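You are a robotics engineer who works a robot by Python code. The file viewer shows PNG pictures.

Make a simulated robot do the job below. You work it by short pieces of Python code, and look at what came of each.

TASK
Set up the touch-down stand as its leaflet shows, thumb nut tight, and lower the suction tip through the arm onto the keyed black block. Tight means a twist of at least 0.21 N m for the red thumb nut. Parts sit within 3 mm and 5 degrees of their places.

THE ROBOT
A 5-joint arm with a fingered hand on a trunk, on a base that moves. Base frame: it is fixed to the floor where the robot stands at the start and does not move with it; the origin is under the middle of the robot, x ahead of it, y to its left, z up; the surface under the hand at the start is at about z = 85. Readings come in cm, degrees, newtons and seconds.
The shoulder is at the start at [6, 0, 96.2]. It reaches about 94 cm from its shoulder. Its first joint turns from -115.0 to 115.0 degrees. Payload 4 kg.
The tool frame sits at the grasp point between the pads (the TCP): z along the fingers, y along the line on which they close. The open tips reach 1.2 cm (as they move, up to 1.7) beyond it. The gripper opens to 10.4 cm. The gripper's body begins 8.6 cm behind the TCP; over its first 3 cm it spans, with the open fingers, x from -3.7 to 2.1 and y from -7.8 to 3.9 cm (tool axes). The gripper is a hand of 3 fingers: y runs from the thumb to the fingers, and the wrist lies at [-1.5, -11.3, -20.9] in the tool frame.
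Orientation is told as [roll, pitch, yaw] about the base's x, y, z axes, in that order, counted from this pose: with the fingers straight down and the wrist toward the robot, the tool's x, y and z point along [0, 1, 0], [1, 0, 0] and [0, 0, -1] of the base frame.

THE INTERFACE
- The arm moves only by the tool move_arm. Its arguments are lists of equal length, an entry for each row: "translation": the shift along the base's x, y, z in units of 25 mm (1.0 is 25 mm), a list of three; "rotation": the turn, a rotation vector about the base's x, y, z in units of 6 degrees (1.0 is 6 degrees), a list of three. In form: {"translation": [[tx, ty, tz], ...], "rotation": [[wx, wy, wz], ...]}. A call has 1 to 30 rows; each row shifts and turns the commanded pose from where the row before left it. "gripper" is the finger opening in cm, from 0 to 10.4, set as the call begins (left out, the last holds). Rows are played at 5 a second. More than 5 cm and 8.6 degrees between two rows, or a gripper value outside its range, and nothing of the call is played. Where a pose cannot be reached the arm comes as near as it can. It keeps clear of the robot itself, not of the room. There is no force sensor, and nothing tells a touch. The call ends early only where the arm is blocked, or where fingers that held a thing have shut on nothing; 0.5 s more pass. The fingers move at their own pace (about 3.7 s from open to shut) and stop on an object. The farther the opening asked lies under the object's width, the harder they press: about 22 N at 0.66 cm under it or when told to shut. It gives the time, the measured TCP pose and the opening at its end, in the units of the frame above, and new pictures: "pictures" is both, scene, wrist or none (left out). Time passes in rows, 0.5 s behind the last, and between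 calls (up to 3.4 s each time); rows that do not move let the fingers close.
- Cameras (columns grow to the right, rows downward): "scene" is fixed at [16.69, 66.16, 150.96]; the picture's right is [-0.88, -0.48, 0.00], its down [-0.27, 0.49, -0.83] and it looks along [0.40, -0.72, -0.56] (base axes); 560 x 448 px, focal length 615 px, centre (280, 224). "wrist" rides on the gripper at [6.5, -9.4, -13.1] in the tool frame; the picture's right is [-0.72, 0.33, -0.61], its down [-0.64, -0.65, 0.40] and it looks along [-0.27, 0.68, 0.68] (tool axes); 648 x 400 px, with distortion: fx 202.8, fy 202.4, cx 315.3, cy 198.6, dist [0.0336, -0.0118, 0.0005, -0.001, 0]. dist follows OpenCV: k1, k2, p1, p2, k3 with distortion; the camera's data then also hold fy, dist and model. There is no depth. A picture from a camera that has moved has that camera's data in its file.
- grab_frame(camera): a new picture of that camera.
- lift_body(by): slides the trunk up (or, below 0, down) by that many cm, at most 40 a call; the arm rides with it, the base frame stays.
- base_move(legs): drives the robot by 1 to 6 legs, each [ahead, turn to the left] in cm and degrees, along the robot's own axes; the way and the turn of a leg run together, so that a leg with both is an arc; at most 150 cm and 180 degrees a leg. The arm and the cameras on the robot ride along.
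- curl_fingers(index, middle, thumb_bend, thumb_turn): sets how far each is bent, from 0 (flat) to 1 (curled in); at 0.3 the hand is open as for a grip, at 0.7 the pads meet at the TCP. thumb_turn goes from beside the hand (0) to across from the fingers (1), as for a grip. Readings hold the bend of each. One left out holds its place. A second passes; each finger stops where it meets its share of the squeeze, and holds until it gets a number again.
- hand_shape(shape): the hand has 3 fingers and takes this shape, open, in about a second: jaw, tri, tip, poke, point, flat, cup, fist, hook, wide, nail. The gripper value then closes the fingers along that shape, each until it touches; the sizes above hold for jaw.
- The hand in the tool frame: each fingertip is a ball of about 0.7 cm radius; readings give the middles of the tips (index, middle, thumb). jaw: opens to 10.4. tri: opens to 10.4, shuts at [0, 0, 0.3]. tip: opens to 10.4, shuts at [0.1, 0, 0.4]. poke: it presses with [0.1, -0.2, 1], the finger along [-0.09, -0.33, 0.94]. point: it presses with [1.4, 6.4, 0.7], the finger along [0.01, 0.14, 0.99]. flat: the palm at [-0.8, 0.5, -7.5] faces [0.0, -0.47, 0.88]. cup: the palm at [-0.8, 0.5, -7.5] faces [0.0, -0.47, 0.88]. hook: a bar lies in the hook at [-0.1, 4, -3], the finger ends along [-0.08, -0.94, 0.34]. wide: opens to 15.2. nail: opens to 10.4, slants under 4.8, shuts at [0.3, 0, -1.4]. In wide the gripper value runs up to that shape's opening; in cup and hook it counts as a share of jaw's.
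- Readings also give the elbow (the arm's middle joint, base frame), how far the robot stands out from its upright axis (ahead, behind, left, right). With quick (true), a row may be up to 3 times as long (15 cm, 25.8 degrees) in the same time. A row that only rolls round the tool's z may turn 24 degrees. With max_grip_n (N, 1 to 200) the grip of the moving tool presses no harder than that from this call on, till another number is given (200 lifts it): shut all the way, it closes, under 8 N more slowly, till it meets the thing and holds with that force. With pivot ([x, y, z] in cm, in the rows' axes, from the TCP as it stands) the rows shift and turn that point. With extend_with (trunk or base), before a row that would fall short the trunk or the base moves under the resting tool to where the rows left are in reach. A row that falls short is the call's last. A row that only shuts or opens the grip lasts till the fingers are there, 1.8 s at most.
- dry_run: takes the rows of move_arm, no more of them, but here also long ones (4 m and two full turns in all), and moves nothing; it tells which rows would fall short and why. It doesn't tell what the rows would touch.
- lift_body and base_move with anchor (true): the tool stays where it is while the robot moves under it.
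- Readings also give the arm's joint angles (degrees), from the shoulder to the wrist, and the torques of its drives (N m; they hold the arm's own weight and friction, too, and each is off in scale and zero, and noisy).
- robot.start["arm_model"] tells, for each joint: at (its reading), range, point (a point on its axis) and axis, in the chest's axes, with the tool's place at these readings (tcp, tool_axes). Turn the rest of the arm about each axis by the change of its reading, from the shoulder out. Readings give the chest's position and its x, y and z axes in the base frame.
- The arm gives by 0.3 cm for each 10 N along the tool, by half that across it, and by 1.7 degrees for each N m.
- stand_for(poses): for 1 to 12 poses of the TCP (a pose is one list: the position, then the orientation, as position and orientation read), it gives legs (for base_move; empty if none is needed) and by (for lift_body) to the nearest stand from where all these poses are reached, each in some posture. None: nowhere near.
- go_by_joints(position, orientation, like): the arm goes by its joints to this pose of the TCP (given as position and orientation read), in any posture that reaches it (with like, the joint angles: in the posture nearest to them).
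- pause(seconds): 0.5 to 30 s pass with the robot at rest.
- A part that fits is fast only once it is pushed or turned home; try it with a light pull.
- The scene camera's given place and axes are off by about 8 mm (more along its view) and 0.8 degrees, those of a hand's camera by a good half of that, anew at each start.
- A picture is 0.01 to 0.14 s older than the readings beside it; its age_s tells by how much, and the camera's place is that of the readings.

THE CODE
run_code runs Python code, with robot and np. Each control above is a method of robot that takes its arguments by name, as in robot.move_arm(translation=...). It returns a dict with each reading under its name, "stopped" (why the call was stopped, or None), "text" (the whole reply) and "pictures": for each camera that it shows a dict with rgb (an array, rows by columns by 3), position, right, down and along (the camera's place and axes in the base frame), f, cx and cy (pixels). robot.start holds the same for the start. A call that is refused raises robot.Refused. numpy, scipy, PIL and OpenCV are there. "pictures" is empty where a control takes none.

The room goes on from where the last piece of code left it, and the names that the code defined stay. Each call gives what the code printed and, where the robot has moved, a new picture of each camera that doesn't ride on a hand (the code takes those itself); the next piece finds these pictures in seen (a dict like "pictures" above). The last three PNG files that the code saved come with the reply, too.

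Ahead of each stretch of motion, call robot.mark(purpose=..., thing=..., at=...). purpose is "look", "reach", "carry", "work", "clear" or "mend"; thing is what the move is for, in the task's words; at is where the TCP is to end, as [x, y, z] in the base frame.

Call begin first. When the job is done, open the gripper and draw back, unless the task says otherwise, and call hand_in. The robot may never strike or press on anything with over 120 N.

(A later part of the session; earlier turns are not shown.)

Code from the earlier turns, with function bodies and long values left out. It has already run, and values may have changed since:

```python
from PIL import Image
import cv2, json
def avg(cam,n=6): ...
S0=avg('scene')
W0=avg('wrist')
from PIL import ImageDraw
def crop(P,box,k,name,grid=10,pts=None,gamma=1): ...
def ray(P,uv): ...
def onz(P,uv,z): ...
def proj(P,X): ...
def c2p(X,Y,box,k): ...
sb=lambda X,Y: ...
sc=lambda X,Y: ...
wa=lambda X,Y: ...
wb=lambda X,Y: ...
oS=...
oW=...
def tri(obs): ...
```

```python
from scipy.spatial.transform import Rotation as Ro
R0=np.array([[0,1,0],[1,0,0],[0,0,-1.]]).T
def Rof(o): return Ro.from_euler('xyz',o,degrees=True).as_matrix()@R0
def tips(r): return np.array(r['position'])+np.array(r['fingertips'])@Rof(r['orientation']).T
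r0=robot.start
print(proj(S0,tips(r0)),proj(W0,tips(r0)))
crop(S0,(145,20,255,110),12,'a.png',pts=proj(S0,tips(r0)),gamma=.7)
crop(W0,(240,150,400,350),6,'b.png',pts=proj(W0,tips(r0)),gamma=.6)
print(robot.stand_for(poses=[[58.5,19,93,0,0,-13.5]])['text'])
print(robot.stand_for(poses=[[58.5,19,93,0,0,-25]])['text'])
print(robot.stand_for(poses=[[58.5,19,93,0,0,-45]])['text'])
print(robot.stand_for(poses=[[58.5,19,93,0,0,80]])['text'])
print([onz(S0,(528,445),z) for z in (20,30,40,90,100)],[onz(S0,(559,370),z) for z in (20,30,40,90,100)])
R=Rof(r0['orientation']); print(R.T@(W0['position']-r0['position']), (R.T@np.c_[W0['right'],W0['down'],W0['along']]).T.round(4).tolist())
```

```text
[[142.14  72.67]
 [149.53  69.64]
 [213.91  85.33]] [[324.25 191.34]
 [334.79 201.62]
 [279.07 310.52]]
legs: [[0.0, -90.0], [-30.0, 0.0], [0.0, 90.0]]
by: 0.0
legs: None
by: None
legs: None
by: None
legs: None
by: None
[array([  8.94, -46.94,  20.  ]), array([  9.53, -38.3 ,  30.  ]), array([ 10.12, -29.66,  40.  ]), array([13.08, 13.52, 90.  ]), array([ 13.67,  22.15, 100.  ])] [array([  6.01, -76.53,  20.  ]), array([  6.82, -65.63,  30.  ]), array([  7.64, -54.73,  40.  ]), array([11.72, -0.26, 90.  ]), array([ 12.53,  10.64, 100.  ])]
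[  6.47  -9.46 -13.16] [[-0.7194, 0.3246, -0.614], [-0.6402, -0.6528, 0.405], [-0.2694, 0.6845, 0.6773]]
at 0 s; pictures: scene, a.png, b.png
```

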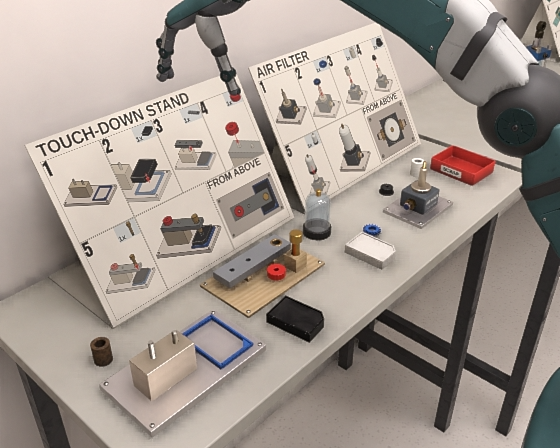

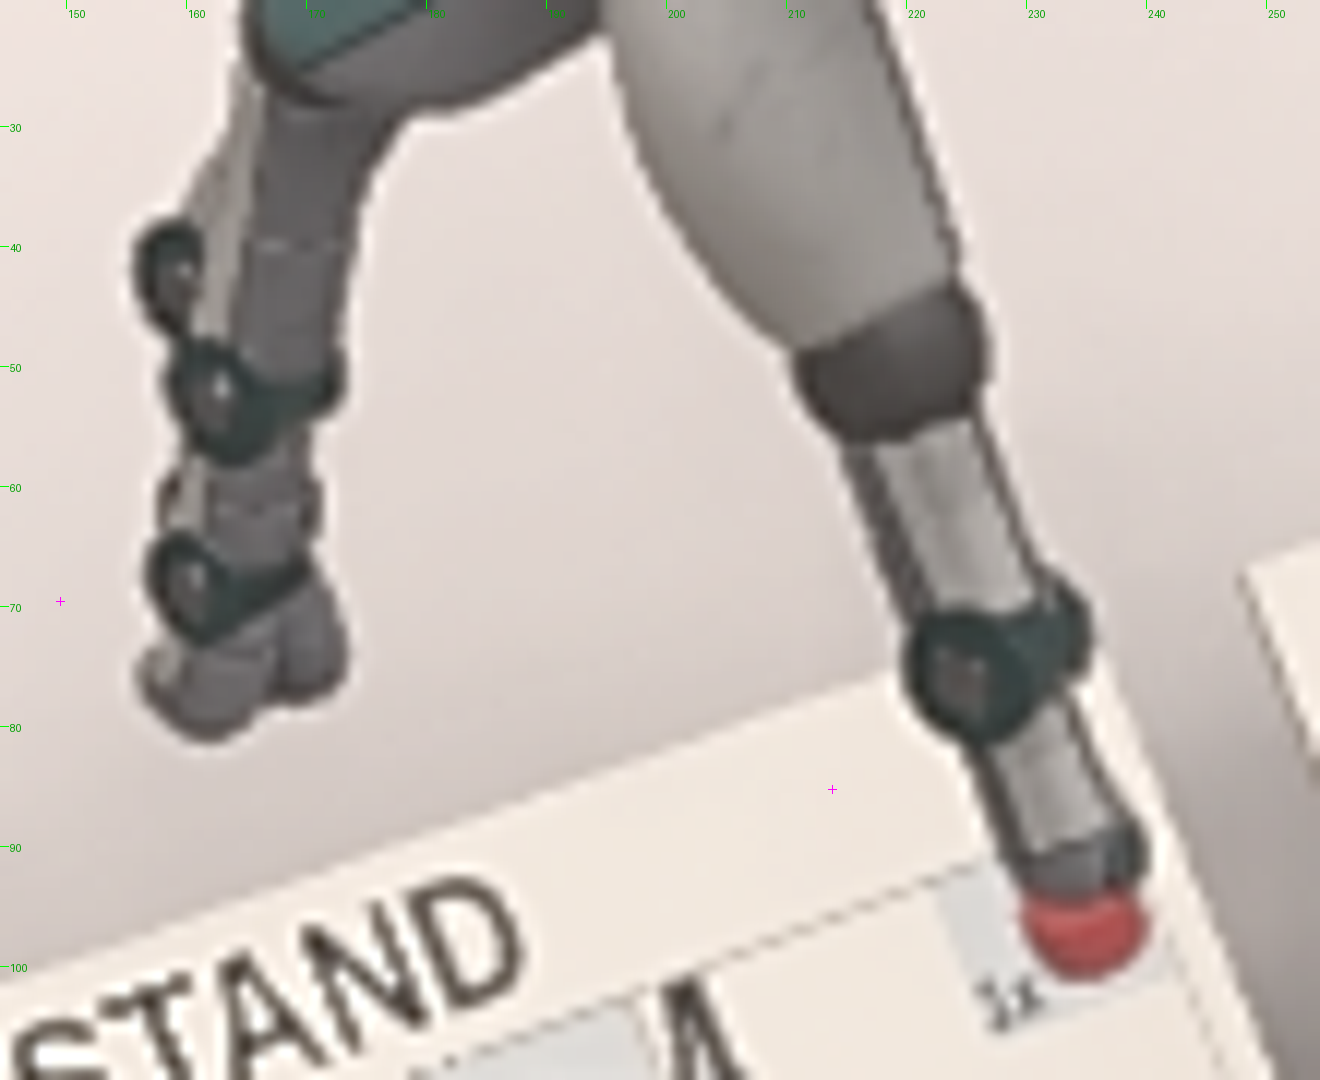

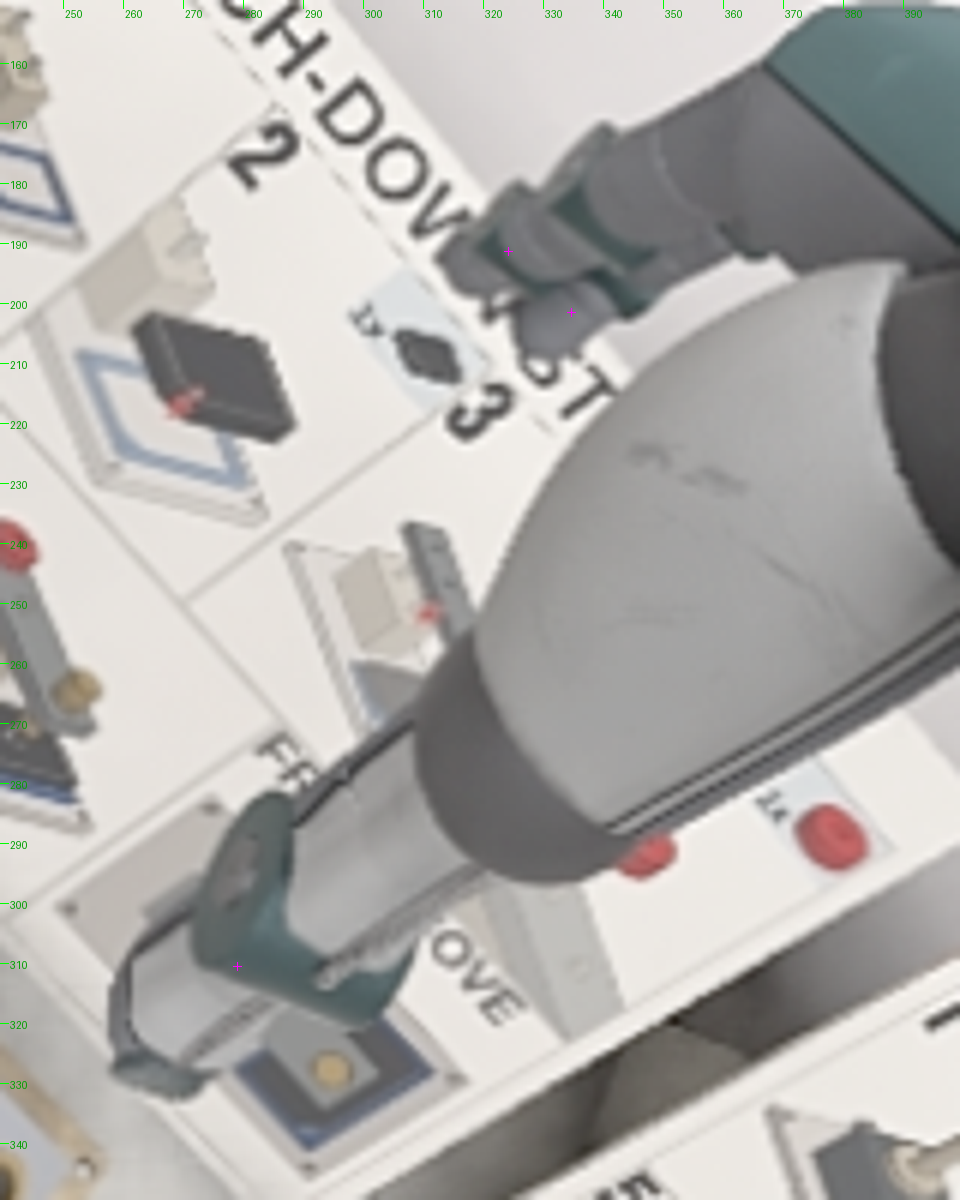

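```python
import time
from scipy.optimize import least_squares
Rw_nom=R.T@np.c_[W0['right'],W0['down'],W0['along']]; tw_nom=R.T@(W0['position']-r0['position'])
def corr(P,c):
    Q=dict(P); M=np.c_[P['right'],P['down'],P['along']]; U,_,Vt=np.linalg.svd(M); M=U@Vt
    Q['position']=P['position']+M@c[:3]; M=M@Ro.from_rotvec(np.radians(c[3:])).as_matrix()
    Q['right'],Q['down'],Q['along']=M.T; return Q
oS.update({'lfT':(26,144.5),'lfB':(112.5,327.5),'wC':oS['wC']}); oW.update({'lfT':(256.3,103.7),'lfB':(146.5,209.8)})
views=[dict(P=S0,cam='s',o=oS,known=[(tips(r0)[0],(162.2,75.8),1.0),(tips(r0)[1],(168.6,73.2),1.0),(tips(r0)[2],(233,89.5),1.5)]),
       dict(P=W0,cam='w',o=oW,known=[(tips(r0)[1],(332,203.5),1.5),(tips(r0)[0],(320,192.5),2)])]
planes=[['sA','sB','sC','sD'],['wA','wB','wC','wD'],['h1','h2','h3'],['pA','pB','pC','pD'],['bA','bB']]
PT={}
def bundle(verbose=True):
    global cS,cW,PT,dV
    names=sorted({k for v in views for k in v['o']})
    X0=[]
    for k in names:
        ob=[(v['P'],v['o'][k]) for v in views if k in v['o']]
        X0.append(PT[k] if k in PT else (tri(ob)[0] if len(ob)>1 else onz(*ob[0],86)))
    X0=np.array(X0); nv=len(views)
    def cams(x): return [corr(v['P'],x[:6]) if v['cam']=='s' else corr(corr(v['P'],x[12+6*i:18+6*i]),x[6:12]) for i,v in enumerate(views)]
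    def res(x,show=False):
        X=dict(zip(names,x[12+6*nv:].reshape(-1,3))); r=[x[:6]/[.8,.8,1.2,.8,.8,.8],x[6:12]/[.45,.45,.7,.45,.45,.45],(x[12:12+6*nv].reshape(-1,6)/[.03,.03,.03,.08,.08,.08]).ravel(),(x[12+6*nv:]-X0.ravel())/50]
        for i,(v,C) in enumerate(zip(views,cams(x))):
            ks=list(v['o'])
            if ks:
                e=proj(C,np.array([X[k] for k in ks]))-np.array([v['o'][k] for k in ks]); r.append(e.ravel()/.4)
                if show: print(i,v['cam'],'rms',np.sqrt((e**2).mean()).round(2),{k:q.round(1).tolist() for k,q in zip(ks,e) if np.abs(q).max()>.7})
            for Xk,uv,sg in v.get('known',[]):
                e=proj(C,Xk)[0]-uv; r.append(e/sg)
                if show: print('   known',e)
        for pl in planes:
            z=np.array([X[k][2] for k in pl if k in X]); r.append((z-z.mean())/.02)
        return np.concatenate(r)
    sol=least_squares(res,np.r_[np.zeros(12+6*nv),X0.ravel()],loss='soft_l1',f_scale=2)
    x=sol.x; cS,cW=x[:6],x[6:12]; PT=dict(zip(names,x[12+6*nv:].reshape(-1,3)))
    for v,C in zip(views,cams(x)): v['C']=C
    sd=np.sqrt(np.diag(np.linalg.inv(sol.jac.T@sol.jac)))
    if verbose:
        res(x,True); print('cS',cS,sd[:6]);print('cW',cW,sd[6:12])
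        for k,s_ in zip(names,sd[12+6*nv:].reshape(-1,3)): print(k,PT[k],s_)
bundle()
ang=lambda a,b:np.degrees(np.arctan2(*(b-a)[1::-1]))
print(ang(PT['sC'],PT['sB']),ang(PT['sD'],PT['sA']),ang(PT['h3'],PT['h1']),ang(PT['bA'],PT['bB']))
for y in (15,30,38,45,60):
    t=time.time();print(y,robot.stand_for(poses=[[55,y+1.6,100,0,0,0]])['text'].replace('\n',' '),round(time.time()-t,1))
```

```text
0 s rms 0.1 {}
   known [-0.61  0.23]
   known [ 0.22 -0.12]
   known [-0.04 -0.55]
1 w rms 0.07 {}
   known [-0.35 -0.11]
   known [1.01 0.65]
cS [-1.05  0.11 -0.3   0.37 -0.89 -0.51] [0.55 0.52 0.97 0.31 0.33 0.28]
cW [ 0.37 -0.12 -0.01  0.18 -0.09  0.03] [0.18 0.17 0.32 0.3  0.37 0.32]
bA [54.51  0.98 86.6 ] [0.3  0.31 0.52]
bB [54.99  6.34 86.6 ] [0.3  0.29 0.52]
h1 [64.92  0.84 87.68] [0.29 0.29 0.52]
h2 [64.07 -2.87 87.68] [0.29 0.32 0.52]
h3 [62.53 -9.7  87.68] [0.3  0.38 0.52]
lfB [74.43 19.55 85.42] [0.34 0.29 0.53]
lfT [ 88.93  15.99 111.36] [0.36 0.24 0.24]
nut [58.96 -3.63 87.07] [0.29 0.33 0.53]
pA [63.39 27.17 91.11] [0.31 0.34 0.45]
pB [59.66 27.95 91.12] [0.32 0.35 0.45]
pC [57.86 20.41 91.12] [0.3  0.31 0.45]
pD [61.62 19.51 91.12] [0.29 0.29 0.45]
pin [60.1  21.6  93.04] [0.29 0.3  0.43]
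sA [66.93 28.84 86.24] [0.33 0.36 0.51]
sB [57.04 31.08 86.23] [0.34 0.38 0.51]
sC [52.68 12.   86.24] [0.32 0.3  0.51]
sD [62.61  9.75 86.23] [0.29 0.28 0.51]
stud [60.98 25.2  93.84] [0.29 0.33 0.42]
tip [57.55 -7.8  92.4 ] [0.28 0.35 0.47]
wA [68.27  4.02 85.62] [0.3  0.28 0.53]
wB [58.32  6.24 85.62] [0.29 0.29 0.53]
wC [ 54.37 -10.82  85.62] [0.32 0.42 0.53]
wD [ 64.4  -13.05  85.62] [0.31 0.43 0.53]
77.13730184874277 77.24220303831515 77.22524572790407 84.88392707654151
15 legs: [[0.0, -90.0], [-15.0, 0.0], [0.0, 90.0]] by: 0.0 0.3
30 legs: [[0.0, -90.0], [-30.0, 0.0], [0.0, 90.0]] by: 0.0 0.5
38 legs: [[0.0, -90.0], [-37.5, 0.0], [0.0, 90.0]] by: 0.0 0.7
45 legs: [[0.0, -90.0], [-45.0, 0.0], [0.0, 90.0]] by: 0.0 0.8
60 legs: None by: None 0.7
at 0 s; pictures: scene
```

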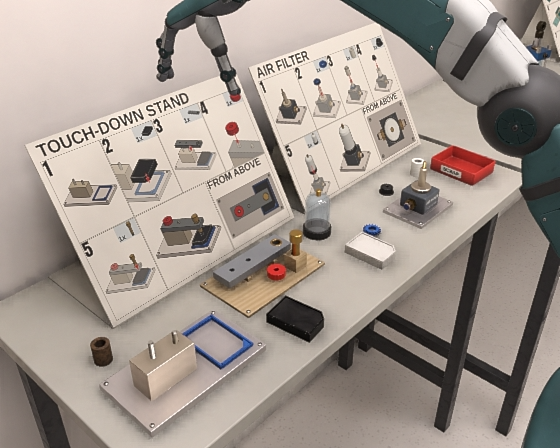

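```python
SC=views[0]['C']; WC=views[1]['C']
crop(S0,(260,290,330,348),18,'a.png',gamma=.55)
crop(S0,(175,305,265,375),15,'b.png')
for n,uv,z in [('bA',sb(862,724),86.6),('bB',sb(688,895),86.6),('bB0',sb(688,967),85.1),('bC0',sb(1078,1150),85.1),('bD0',sb(1205,1008),85.1),('bD',sb(1207,935),86.6),('bE',sb(1187,868),86.6)]: print(n,onz(SC,uv,z))
for n,uv in [('o1',wa(708,594)),('o2',wa(919,800)),('o3',wa(370,1206)),('o4',wa(106,953))]: print(n,onz(WC,uv,86.5))
for n,uv in [('i1',wa(705,630)),('i2',wa(878,802)),('i4',wa(170,953))]: print(n,onz(WC,uv,86.15))
print('table edge',[onz(SC,uv,85.1) for uv in [(212,444),(274,391),(324,349),(520,185)]])
```

```text
bA [54.55  0.94 86.6 ]
bB [54.93  6.34 86.6 ]
bB0 [54.85  6.51 85.1 ]
bC0 [46.96  7.07 85.1 ]
bD0 [46.65  2.98 85.1 ]
bD [46.75  2.81 86.6 ]
bE [47.81  1.47 86.6 ]
o1 [63.7  16.97 86.5 ]
o2 [62.27 10.64 86.5 ]
o3 [53.37 12.61 86.5 ]
o4 [54.8  18.96 86.5 ]
i1 [63.15 16.49 86.15]
i2 [61.93 11.26 86.15]
i4 [55.15 18.32 86.15]
table edge [array([49.27, 28.94, 85.1 ]), array([46.82, 17.73, 85.1 ]), array([44.43,  7.21, 85.1 ]), array([ 29.79, -56.51,  85.1 ])]
at 0 s; pictures: a.png, b.png
```

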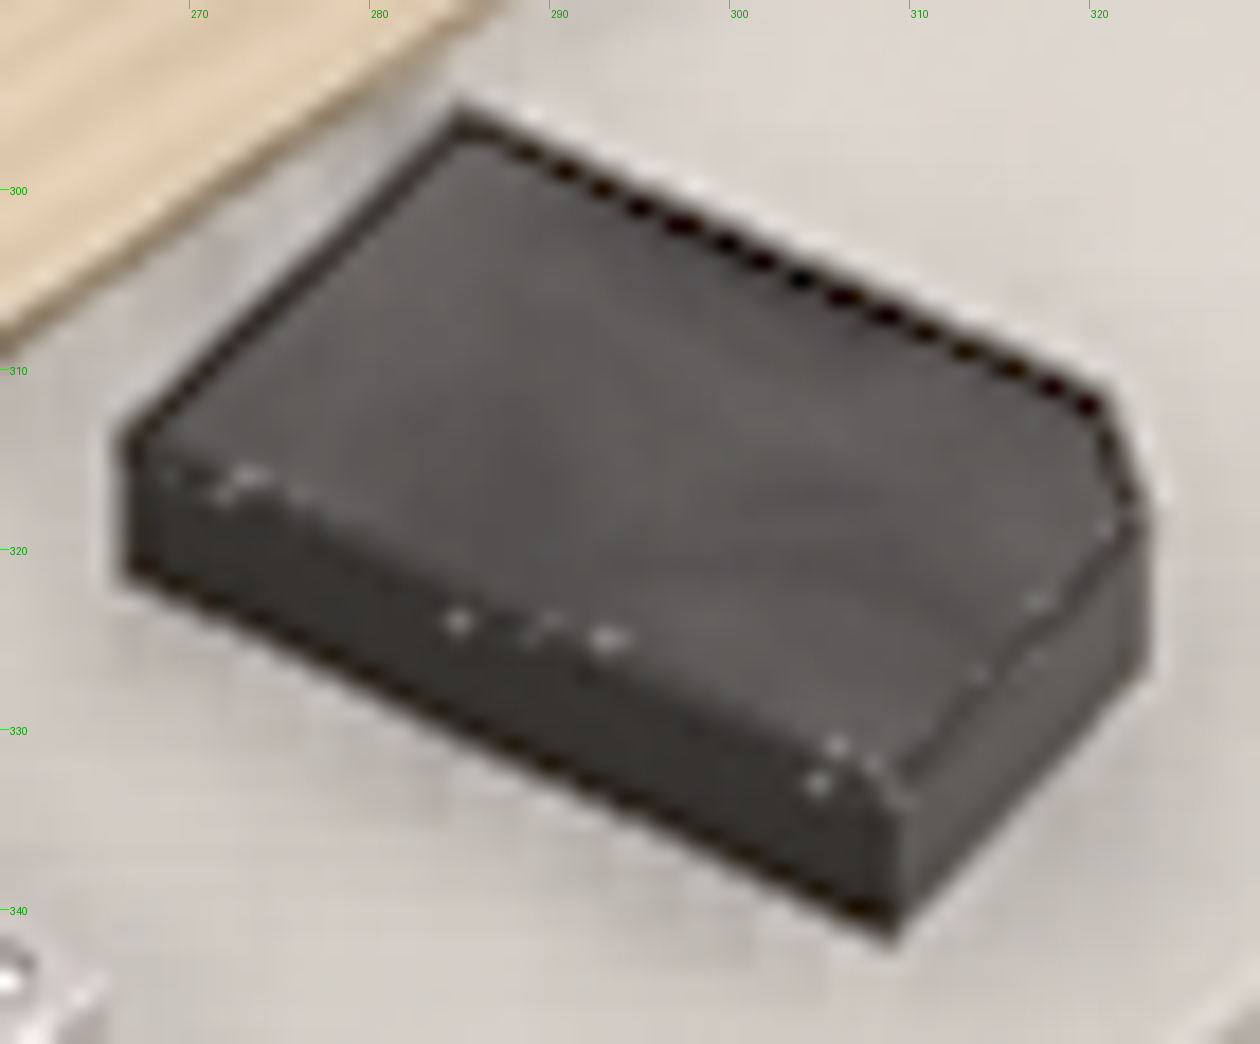

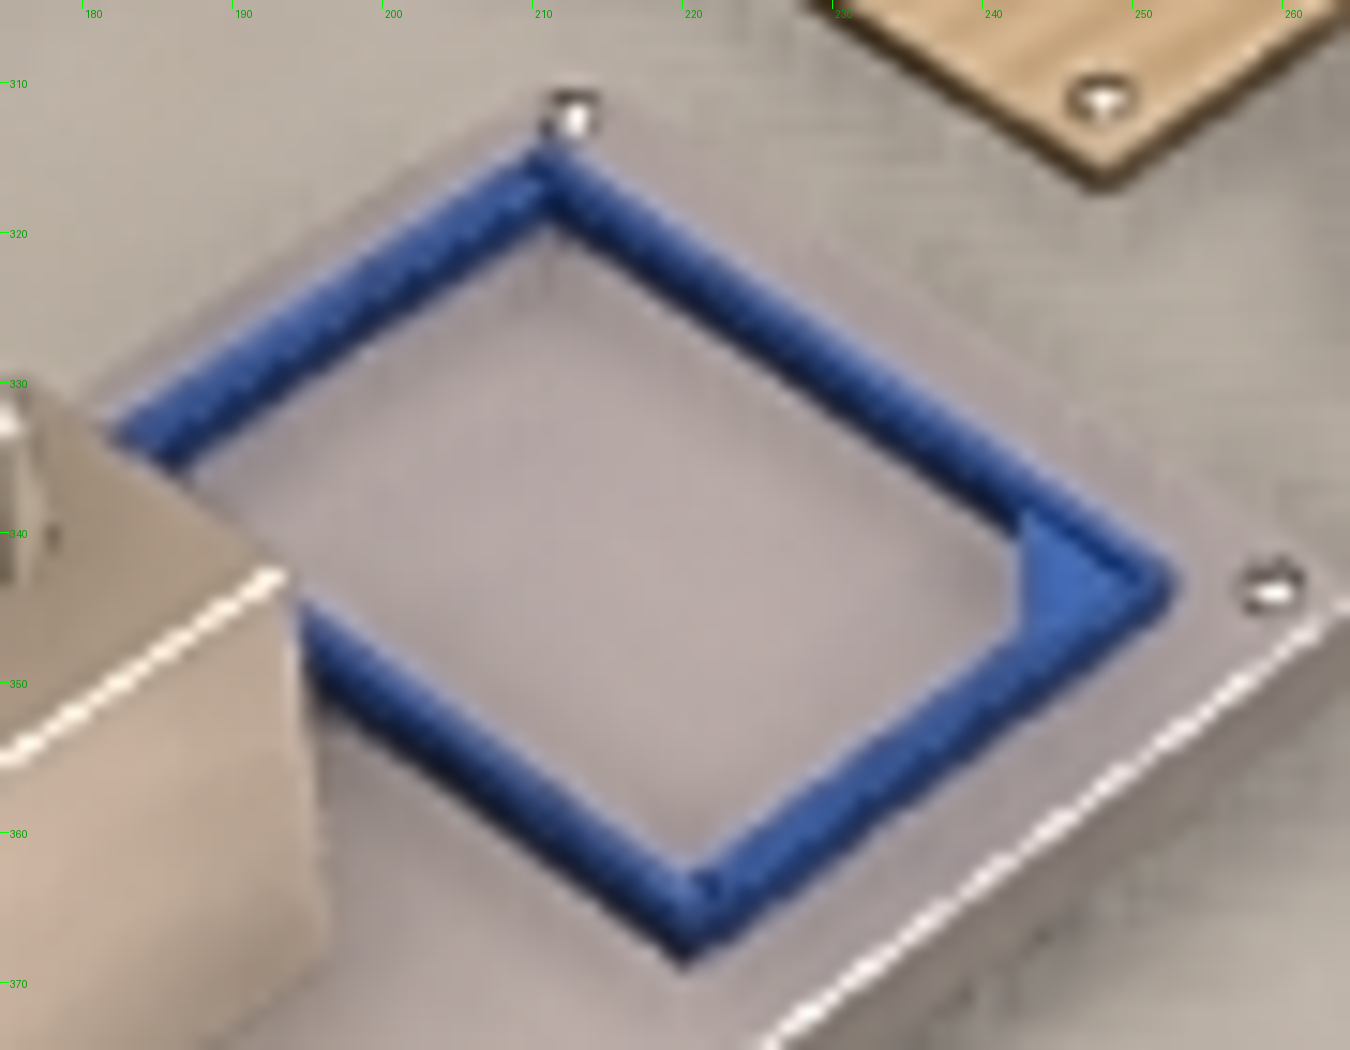

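```python
robot.mark(purpose='reach',thing='keyed black block',at=[50.75,4.0,87.0])
r=robot.base_move(legs=[[0,77.0]],anchor=True)
print(r['text'])
```

```text
time: 2.8
position: [68.26, 1.71, 120.15]
orientation: [-0.5, 0.1, -0.2]
grip_width: 10.36
shape: jaw
bend: [0.3, 0.3, 0.3, 0.97]
fingertips: [[0.58, 5.83, 0.3], [-1.09, 5.87, 0.4], [-0.06, -5.88, 0.19]]
joint angles: [12.3, 29.2, 0.0, 38.1, 0.0, 75.7, -0.8]
joint torques: [-0.91, -13.22, 1.5, -5.78, 0.11, -0.41, 0.3]
elbow: [25.82, 1.01, 124.19]
trunk travel left (down, up): [-47.5, 51.5]
robot x, y, heading: [-0.26, 0.06, 11.5]
stands out: [74.7, 28.6, 32.6, 32.6]
chest position: [0.07, 0.11, 96.18]
chest axes: [[0.98, 0.1989, 0.0], [-0.1989, 0.98, 0.0], [0.0, 0.0, 1.0]]
cut short: leg 1
at 3 s; pictures: scene
```

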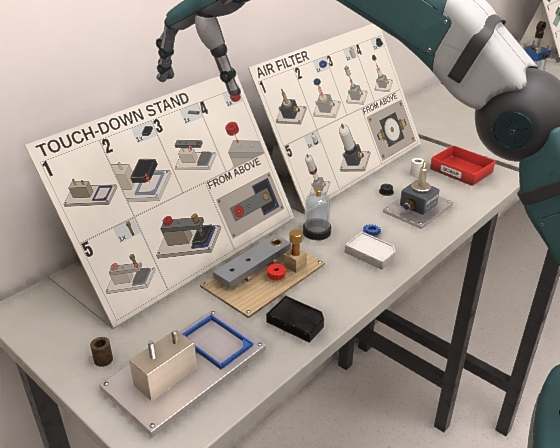

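```python
a0=np.array([0.6019,0,-0.7986]); wt=np.array([-1.513,-11.35,-20.92])
Rz=lambda d:Ro.from_euler('z',d,degrees=True).as_matrix(); Ry=lambda d:Ro.from_euler('y',d,degrees=True).as_matrix(); Rx=lambda d:Ro.from_euler('x',d,degrees=True).as_matrix()
def shoulder(r): return np.array(r['chest position'])+6*np.array(r['chest axes'][0])
def Rfor(p,rho=0,q7=0,sh=None):
    if sh is None: sh=shoulder(r)
    L=Ry(rho)@Ro.from_rotvec(a0*np.radians(q7)).as_matrix()@R0
    d=-(L@wt)[1]; v=np.array(p)-sh
    az=np.degrees(np.arctan2(v[1],v[0])-np.arcsin(d/np.hypot(v[0],v[1])))
    return Rz(az)@L
def eul(R): return Ro.from_matrix(R@R0.T).as_euler('xyz',degrees=True)
cmd=None
def sync():
    global cmd; cmd=(np.array(r['position']),Rof(r['orientation']))
def rows(poses):
    p,R=cmd; T=[];Wv=[]
    for q,Q in poses:
        T.append(((np.array(q)-p)/2.5).tolist()); Wv.append((np.degrees(Ro.from_matrix(Q@R.T).as_rotvec())/6).tolist()); p,R=np.array(q),Q
    return T,Wv
def brief(r):
    print('t',r['time'],'pos',r['position'],'ori',r['orientation'],'grip',r['grip_width'],'stopped',r['stopped'],'\n  q',r['joint angles'],'tau',r['joint torques'],'\n  bend',r['bend'],'tips',r['fingertips'])
    ex=r['text'].split('chest axes')[1].split('\n')[1:]
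    if ex: print('  ',ex)
def play(poses,dry=False,**kw):
    global r,cmd
    T,Wv=rows(poses)
    if dry: print(len(T),'rows',np.linalg.norm(T,axis=1).max()*2.5,np.linalg.norm(Wv,axis=1).max()*6,robot.dry_run(translation=T,rotation=Wv)['text']); return
    r=robot.move_arm(translation=T,rotation=Wv,**kw); cmd=(np.array(poses[-1][0],float),poses[-1][1]); brief(r)
    print('  err',np.array(r['position'])-cmd[0],np.array(r['orientation'])-eul(cmd[1]))
def ease(n): s=np.arange(1,n+1)/n; return .5-.5*np.cos(np.pi*s)
def line(p1,n,rho0=0,rho1=0):
    p0=cmd[0]; out=[]
    for s in ease(n):
        p=p0+(np.array(p1)-p0)*s; out.append((p,Rfor(p,rho0+(rho1-rho0)*s)))
    return out
sync()
P=line([52,4,105],12,0,37); play(P,dry=True); play(P)
W1=avg('wrist'); r1=r
r=robot.base_move(legs=[[0,65.6]],anchor=True); print(r['text'])
W2=avg('wrist'); S2=avg('scene'); r2=r
crop(W2,(0,0,648,400),3,'a.png',grid=50)
```

```text
12 rows 2.8912363790059974 4.799344081357152 every row is in reach
fingertips at the last pose, as now bent (base frame): [[56.5, 4.7, 101.4], [56.6, 3.0, 101.2], [47.2, 3.9, 108.5]]
t 5.6 pos [51.95, 3.98, 105.18] ori [-0.1, 36.8, 1.5] grip 10.37 stopped None 
  q [9.8, 17.8, 0.0, 76.2, 0.0, 85.8, 0.1] tau [-1.06, -10.53, 1.32, -6.58, 0.11, 0.2, 0.2] 
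  bend [0.3, 0.3, 0.3, 0.97] tips [[0.58, 5.83, 0.3], [-1.09, 5.87, 0.4], [-0.06, -5.88, 0.19]]
  err [-0.05 -0.02  0.18] [-0.1  -0.2   0.03]
time: 15.5
position: [51.78, 5.06, 105.1]
orientation: [0.0, 37.1, 2.5]
grip_width: 10.37
shape: jaw
bend: [0.3, 0.3, 0.3, 0.97]
fingertips: [[0.58, 5.83, 0.3], [-1.09, 5.87, 0.4], [-0.06, -5.88, 0.19]]
joint angles: [80.5, 27.3, 0.0, 62.3, 0.0, 90.6, -4.8]
joint torques: [-1.28, -12.27, 0.99, -6.47, 0.14, 0.21, 0.27]
elbow: [19.94, 5.1, 124.66]
trunk travel left (down, up): [-47.5, 51.5]
robot x, y, heading: [-0.34, 0.03, 78.3]
stands out: [28.6, 28.6, 32.6, 58.6]
chest position: [0.08, 0.1, 96.18]
chest axes: [[0.205, 0.9788, 0.0001], [-0.9788, 0.205, 0.0001], [0.0001, -0.0001, 1.0]]
at 16 s; pictures: scene, a.png
```

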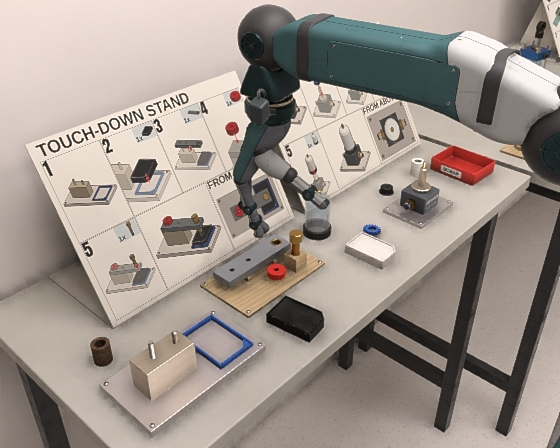

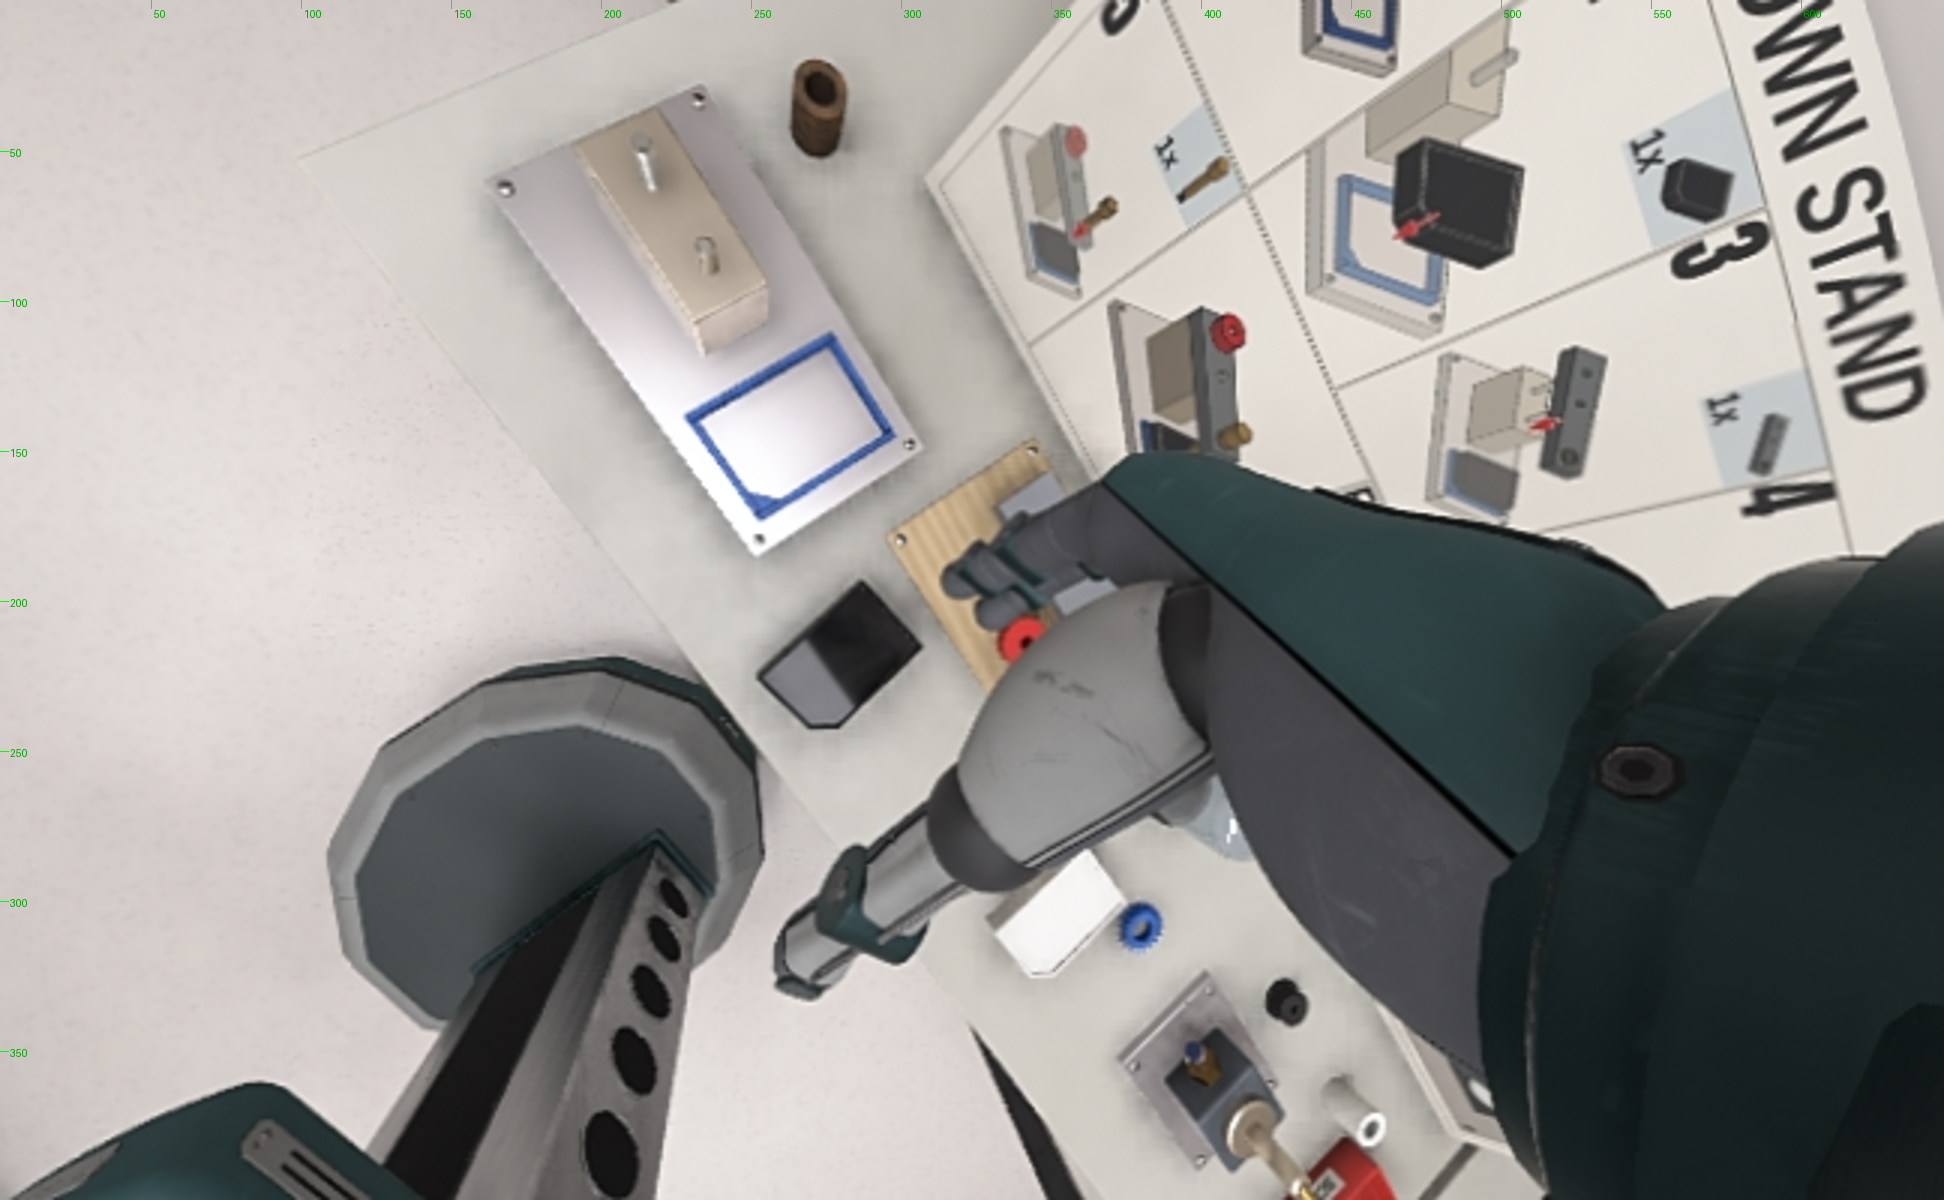

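```python
C=corr(W2,cW)
pp=proj(C,np.array(list(PT.values())))
crop(W2,(155,20,320,130),9,'a.png',pts=pp)
crop(W2,(220,105,360,250),9,'b.png',pts=pp)
crop(S2,(235,175,340,245),14,'c.png',pts=proj(SC,tips(r2)),gamma=.7)
```

```text
at 16 s; pictures: a.png, b.png, c.png
```

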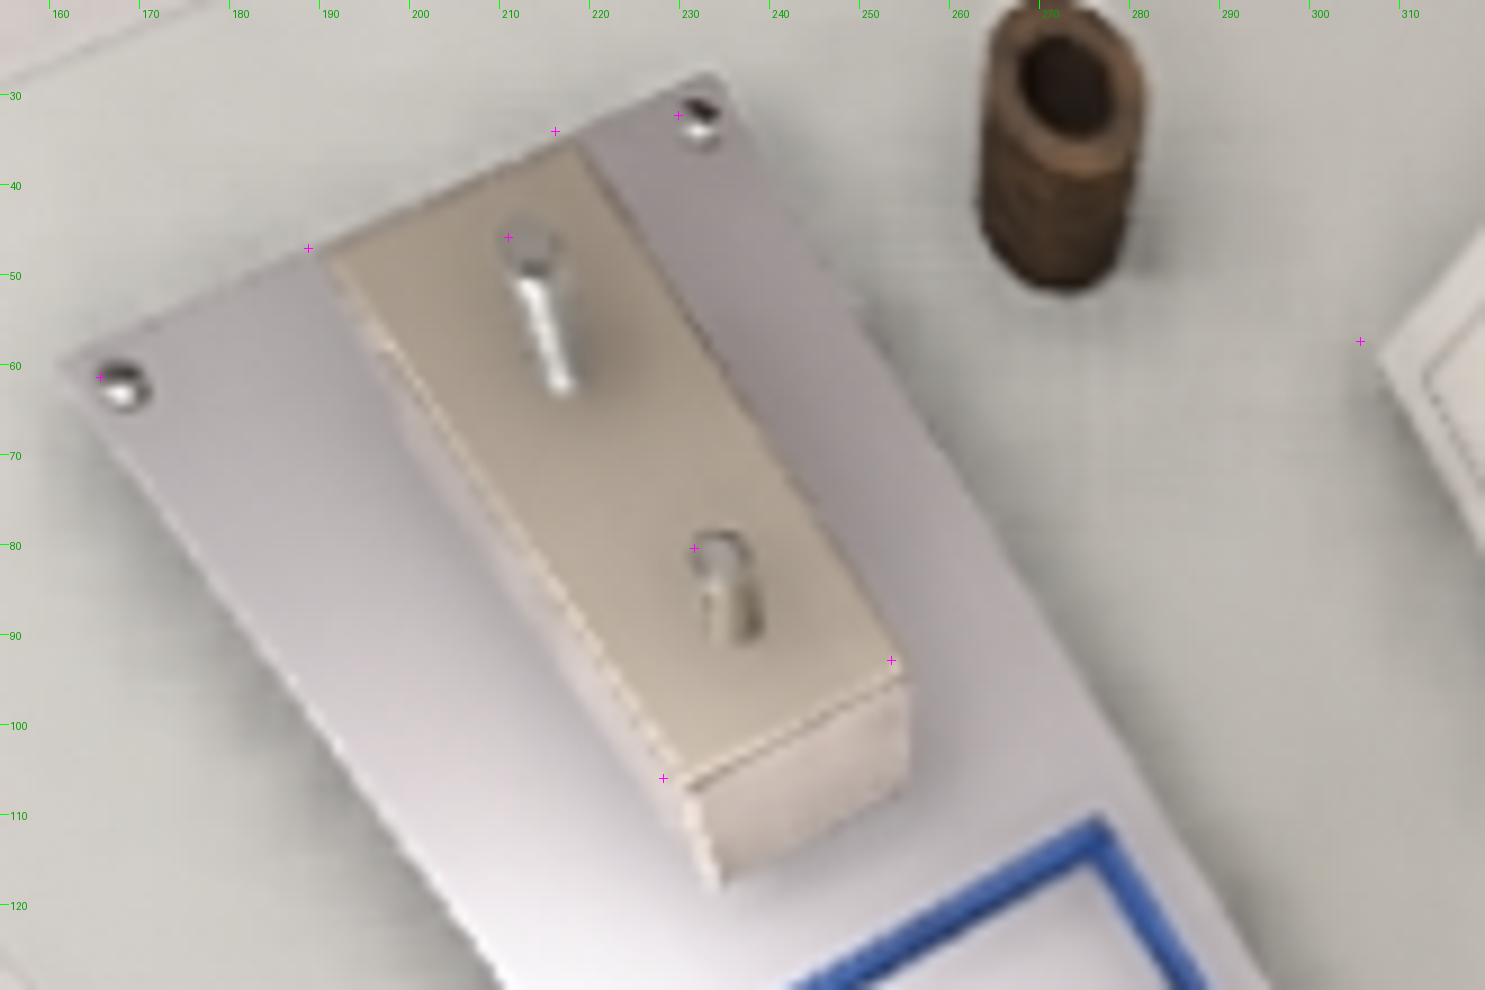

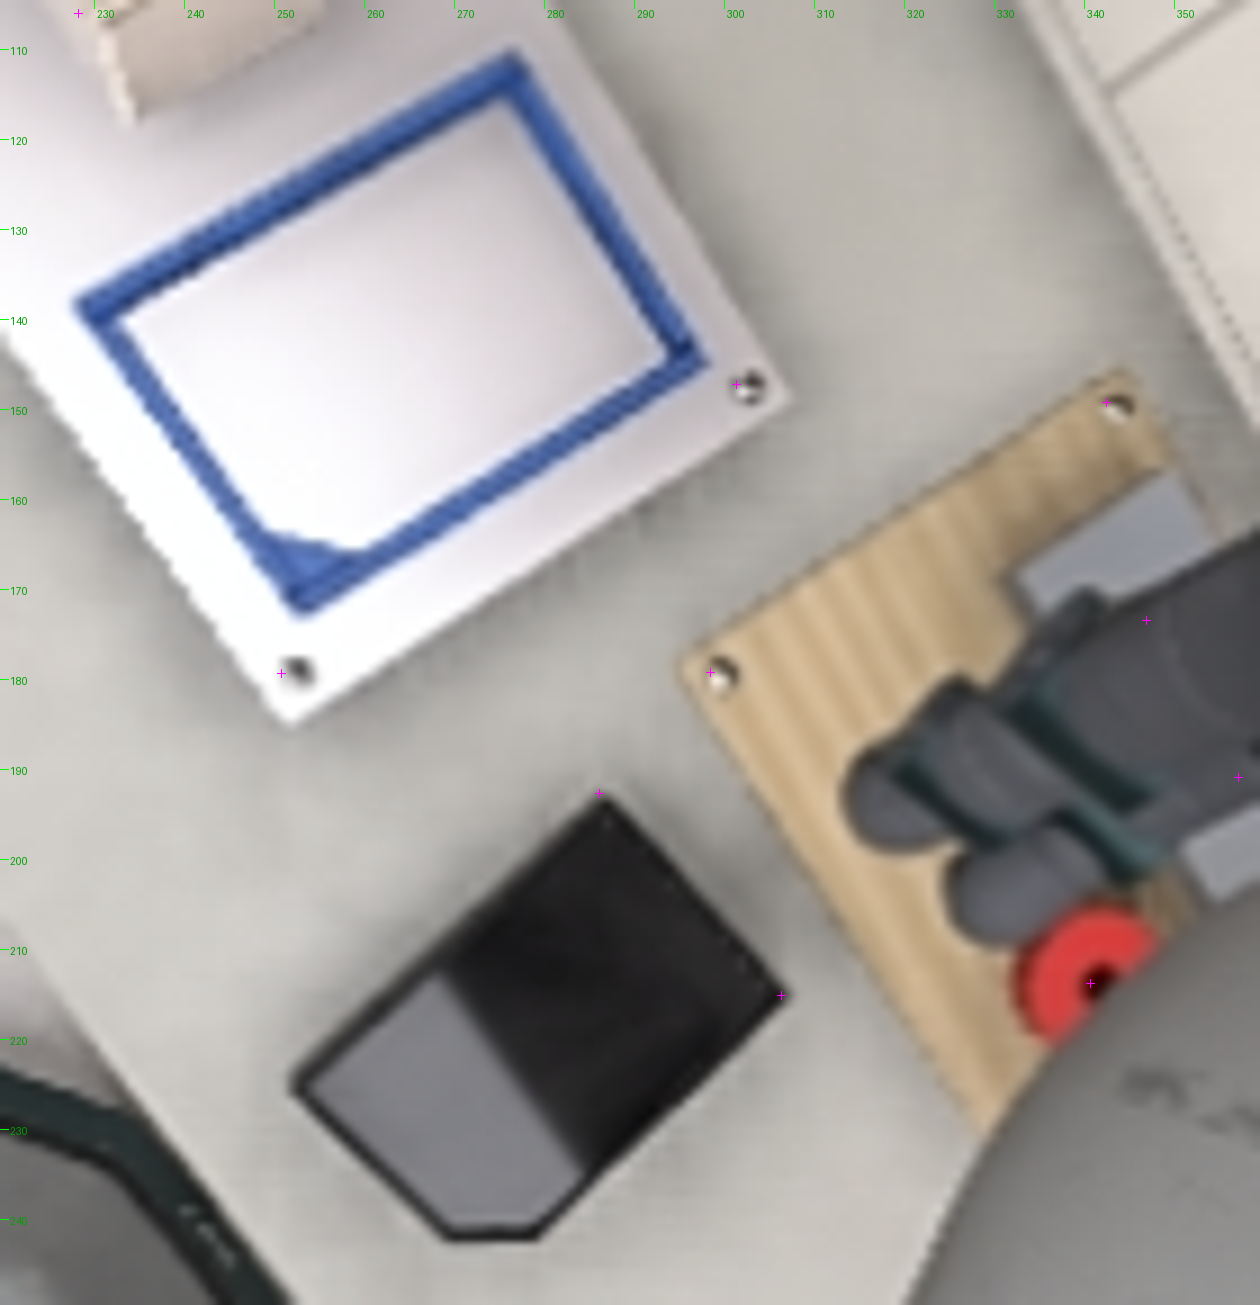

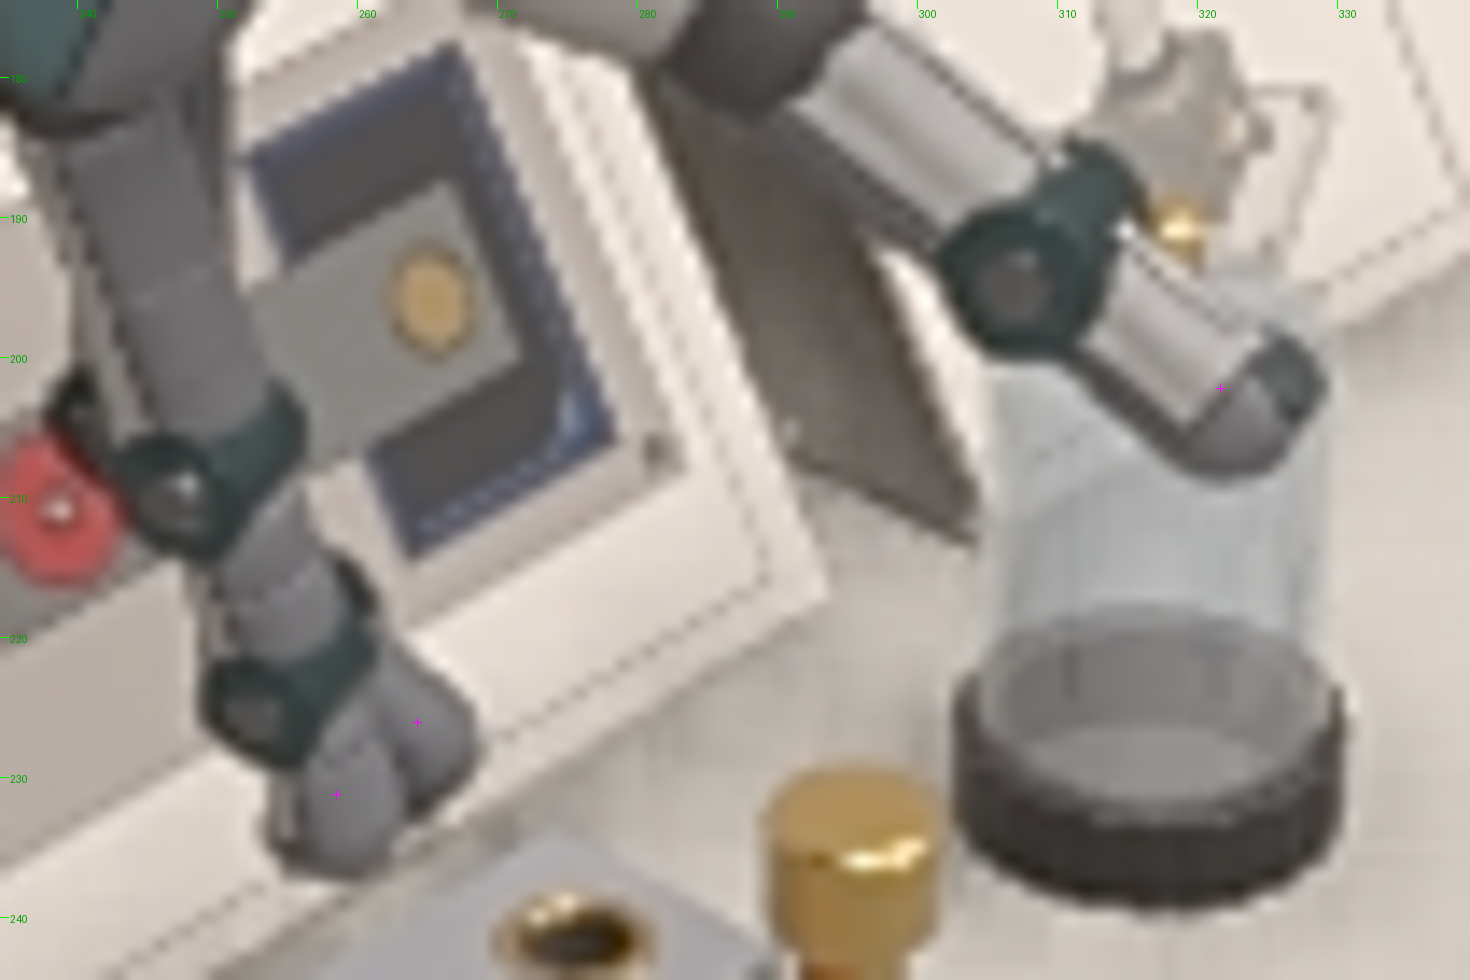

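```python
fa=lambda X,Y:c2p(X,Y,(155,20),9); fb=lambda X,Y:c2p(X,Y,(220,105),9); fc=lambda X,Y:c2p(X,Y,(235,175),14)
o2={'sA':fa(701,124),'sB':fa(123,386),'stud':fa(531,243),'pin':fa(719,556),'pA':fa(579,138),'pC':fa(688,790),'pD':fa(909,672),'pB':fa(326,258),'lfB':fa(1376,356),
'sC':fb(294,675),'sD':fb(749,387),'wA':fb(1117,409),'wB':fb(721,676),'nut':fb(1100,985),'bA':fb(793,996),'bB':fb(605,790),'bC':fb(287,1085),'bD':fb(447,1244),'bE':fb(538,1243),
'n1':fb(515,46),'n2':fb(712,364),'n3':fb(300,621),'n4':fb(70,301)}
views.append(dict(P=W2,cam='w',o=o2))
views[0]['known']+= [(tips(r2)[0],fc(338,812),.7),(tips(r2)[1],fc(414,745),.7),(tips(r2)[2],fc(1228,411),.7)]
views[1]['known']=[(tips(r0)[1],fb(1003,888),.7),(tips(r0)[0],fb(903,796),.7)]
oW.update({'n1':wa(708,594),'n2':wa(919,800),'n3':wa(370,1206),'n4':wa(106,953)})
fd=lambda X,Y:c2p(X,Y,(260,290),18)
oS.update({'bA':fd(460,100),'bB':fd(112,432),'bE':fd(1108,388),'bD':fd(1150,520)})
planes[4]=['bA','bB','bC','bD','bE']; planes.append(['n1','n2','n3','n4'])
bundle()
```

```text
0 s rms 0.13 {}
   known [-0.65  0.56]
   known [0.24 0.2 ]
   known [ 0.12 -0.01]
   known [-0.08  0.13]
   known [ 0.36 -0.29]
   known [-0.23 -0.19]
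1 w rms 0.12 {}
   known [-0.14 -0.  ]
   known [ 0.34 -0.13]
2 w rms 0.18 {}
cS [-0.84 -0.04  0.19  0.41 -1.05 -0.66] [0.29 0.35 0.26 0.23 0.19 0.15]
cW [ 0.35 -0.02  0.07  0.35  0.2  -0.21] [0.08 0.08 0.12 0.16 0.16 0.13]
bA [54.75  0.7  86.65] [0.1  0.13 0.18]
bB [55.22  6.06 86.65] [0.1  0.12 0.18]
bC [47.33  6.71 86.65] [0.11 0.13 0.19]
bD [46.98  2.5  86.65] [0.1  0.14 0.18]
bE [48.05  1.2  86.65] [0.1  0.14 0.19]
h1 [65.13  0.55 87.68] [0.12 0.13 0.21]
h2 [64.28 -3.16 87.68] [0.13 0.14 0.21]
h3 [62.77 -9.99 87.68] [0.13 0.16 0.21]
lfB [74.59 19.21 85.34] [0.15 0.1  0.22]
lfT [ 88.94  15.86 111.37] [0.18 0.09 0.15]
n1 [63.83 16.57 86.88] [0.12 0.11 0.28]
n2 [62.42 10.29 86.88] [0.11 0.11 0.28]
n3 [53.63 12.24 86.88] [0.1  0.11 0.28]
n4 [55.02 18.5  86.88] [0.1  0.12 0.28]
nut [59.19 -3.92 87.08] [0.11 0.15 0.23]
pA [63.52 26.83 91.08] [0.11 0.1  0.16]
pB [59.73 27.62 91.09] [0.1  0.1  0.16]
pC [58.01 20.03 91.09] [0.09 0.1  0.16]
pD [61.74 19.16 91.08] [0.1  0.1  0.16]
pin [60.24 21.25 93.01] [0.09 0.09 0.16]
sA [67.07 28.48 86.19] [0.12 0.11 0.18]
sB [57.15 30.68 86.19] [0.11 0.11 0.18]
sC [52.89 11.65 86.19] [0.1  0.11 0.18]
sD [62.81  9.44 86.19] [0.11 0.11 0.18]
stud [61.1  24.87 93.82] [0.1  0.1  0.16]
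tip [57.77 -8.06 92.44] [0.11 0.16 0.21]
wA [68.47  3.71 85.61] [0.13 0.12 0.21]
wB [58.52  5.91 85.6 ] [0.1  0.12 0.21]
wC [ 54.65 -11.17  85.6 ] [0.14 0.22 0.21]
wD [ 64.66 -13.38  85.6 ] [0.15 0.19 0.21]
at 16 s; pictures: none, as the robot has not moved
```

```python
sync()
def path(p1,n,rho0=0,rho1=0,q0=0,q1=0,via=None):
    p0=cmd[0]; out=[]; cp=[p0]+[np.array(v,float) for v in (via or [])]+[np.array(p1,float)]
    from math import comb
    m=len(cp)-1
    for s in ease(n):
        p=sum(comb(m,i)*s**i*(1-s)**(m-i)*c for i,c in enumerate(cp)); out.append((p,Rfor(p,rho0+(rho1-rho0)*s,q0+(q1-q0)*s)))
    return out
robot.mark(purpose='reach',thing='keyed black block',at=[51.04,3.7,86.85])
P=path([51.04,3.7,90],11,37,0,-4.8,0); play(P,dry=True); play(P,gripper=9.6)
W3=avg('wrist'); S3=avg('scene'); r3=r
SC=views[0]['C']; C=corr(W3,cW); pp=proj(C,np.array(list(PT.values())))
crop(W3,(0,0,648,400),3,'a.png',grid=50,pts=pp)
crop(S3,(250,255,345,350),12,'c.png',pts=proj(SC,tips(r)),gamma=.7)
```

```text
11 rows 2.1602211148178494 5.35060557321326 every row is in reach
fingertips at the last pose, as now bent (base frame): [[57.0, 3.8, 89.7], [56.9, 2.1, 89.6], [45.2, 4.1, 89.8]]
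t 18.2 pos [51.07, 3.62, 90.04] ori [0.0, 0.2, -4.3] grip 9.62 stopped None 
  q [82.5, 7.4, 0.0, 119.8, 0.0, 15.9, 0.0] tau [-1.4, -7.36, 1.15, -6.16, 0.16, -0.55, 0.33] 
  bend [0.33, 0.33, 0.32, 0.97] tips [[0.62, 5.56, 0.4], [-1.13, 5.51, 0.37], [0.01, -5.6, 0.35]]
  err [ 0.03 -0.08  0.04] [0.   0.2  0.06]
at 18 s; pictures: scene, a.png, c.png
```

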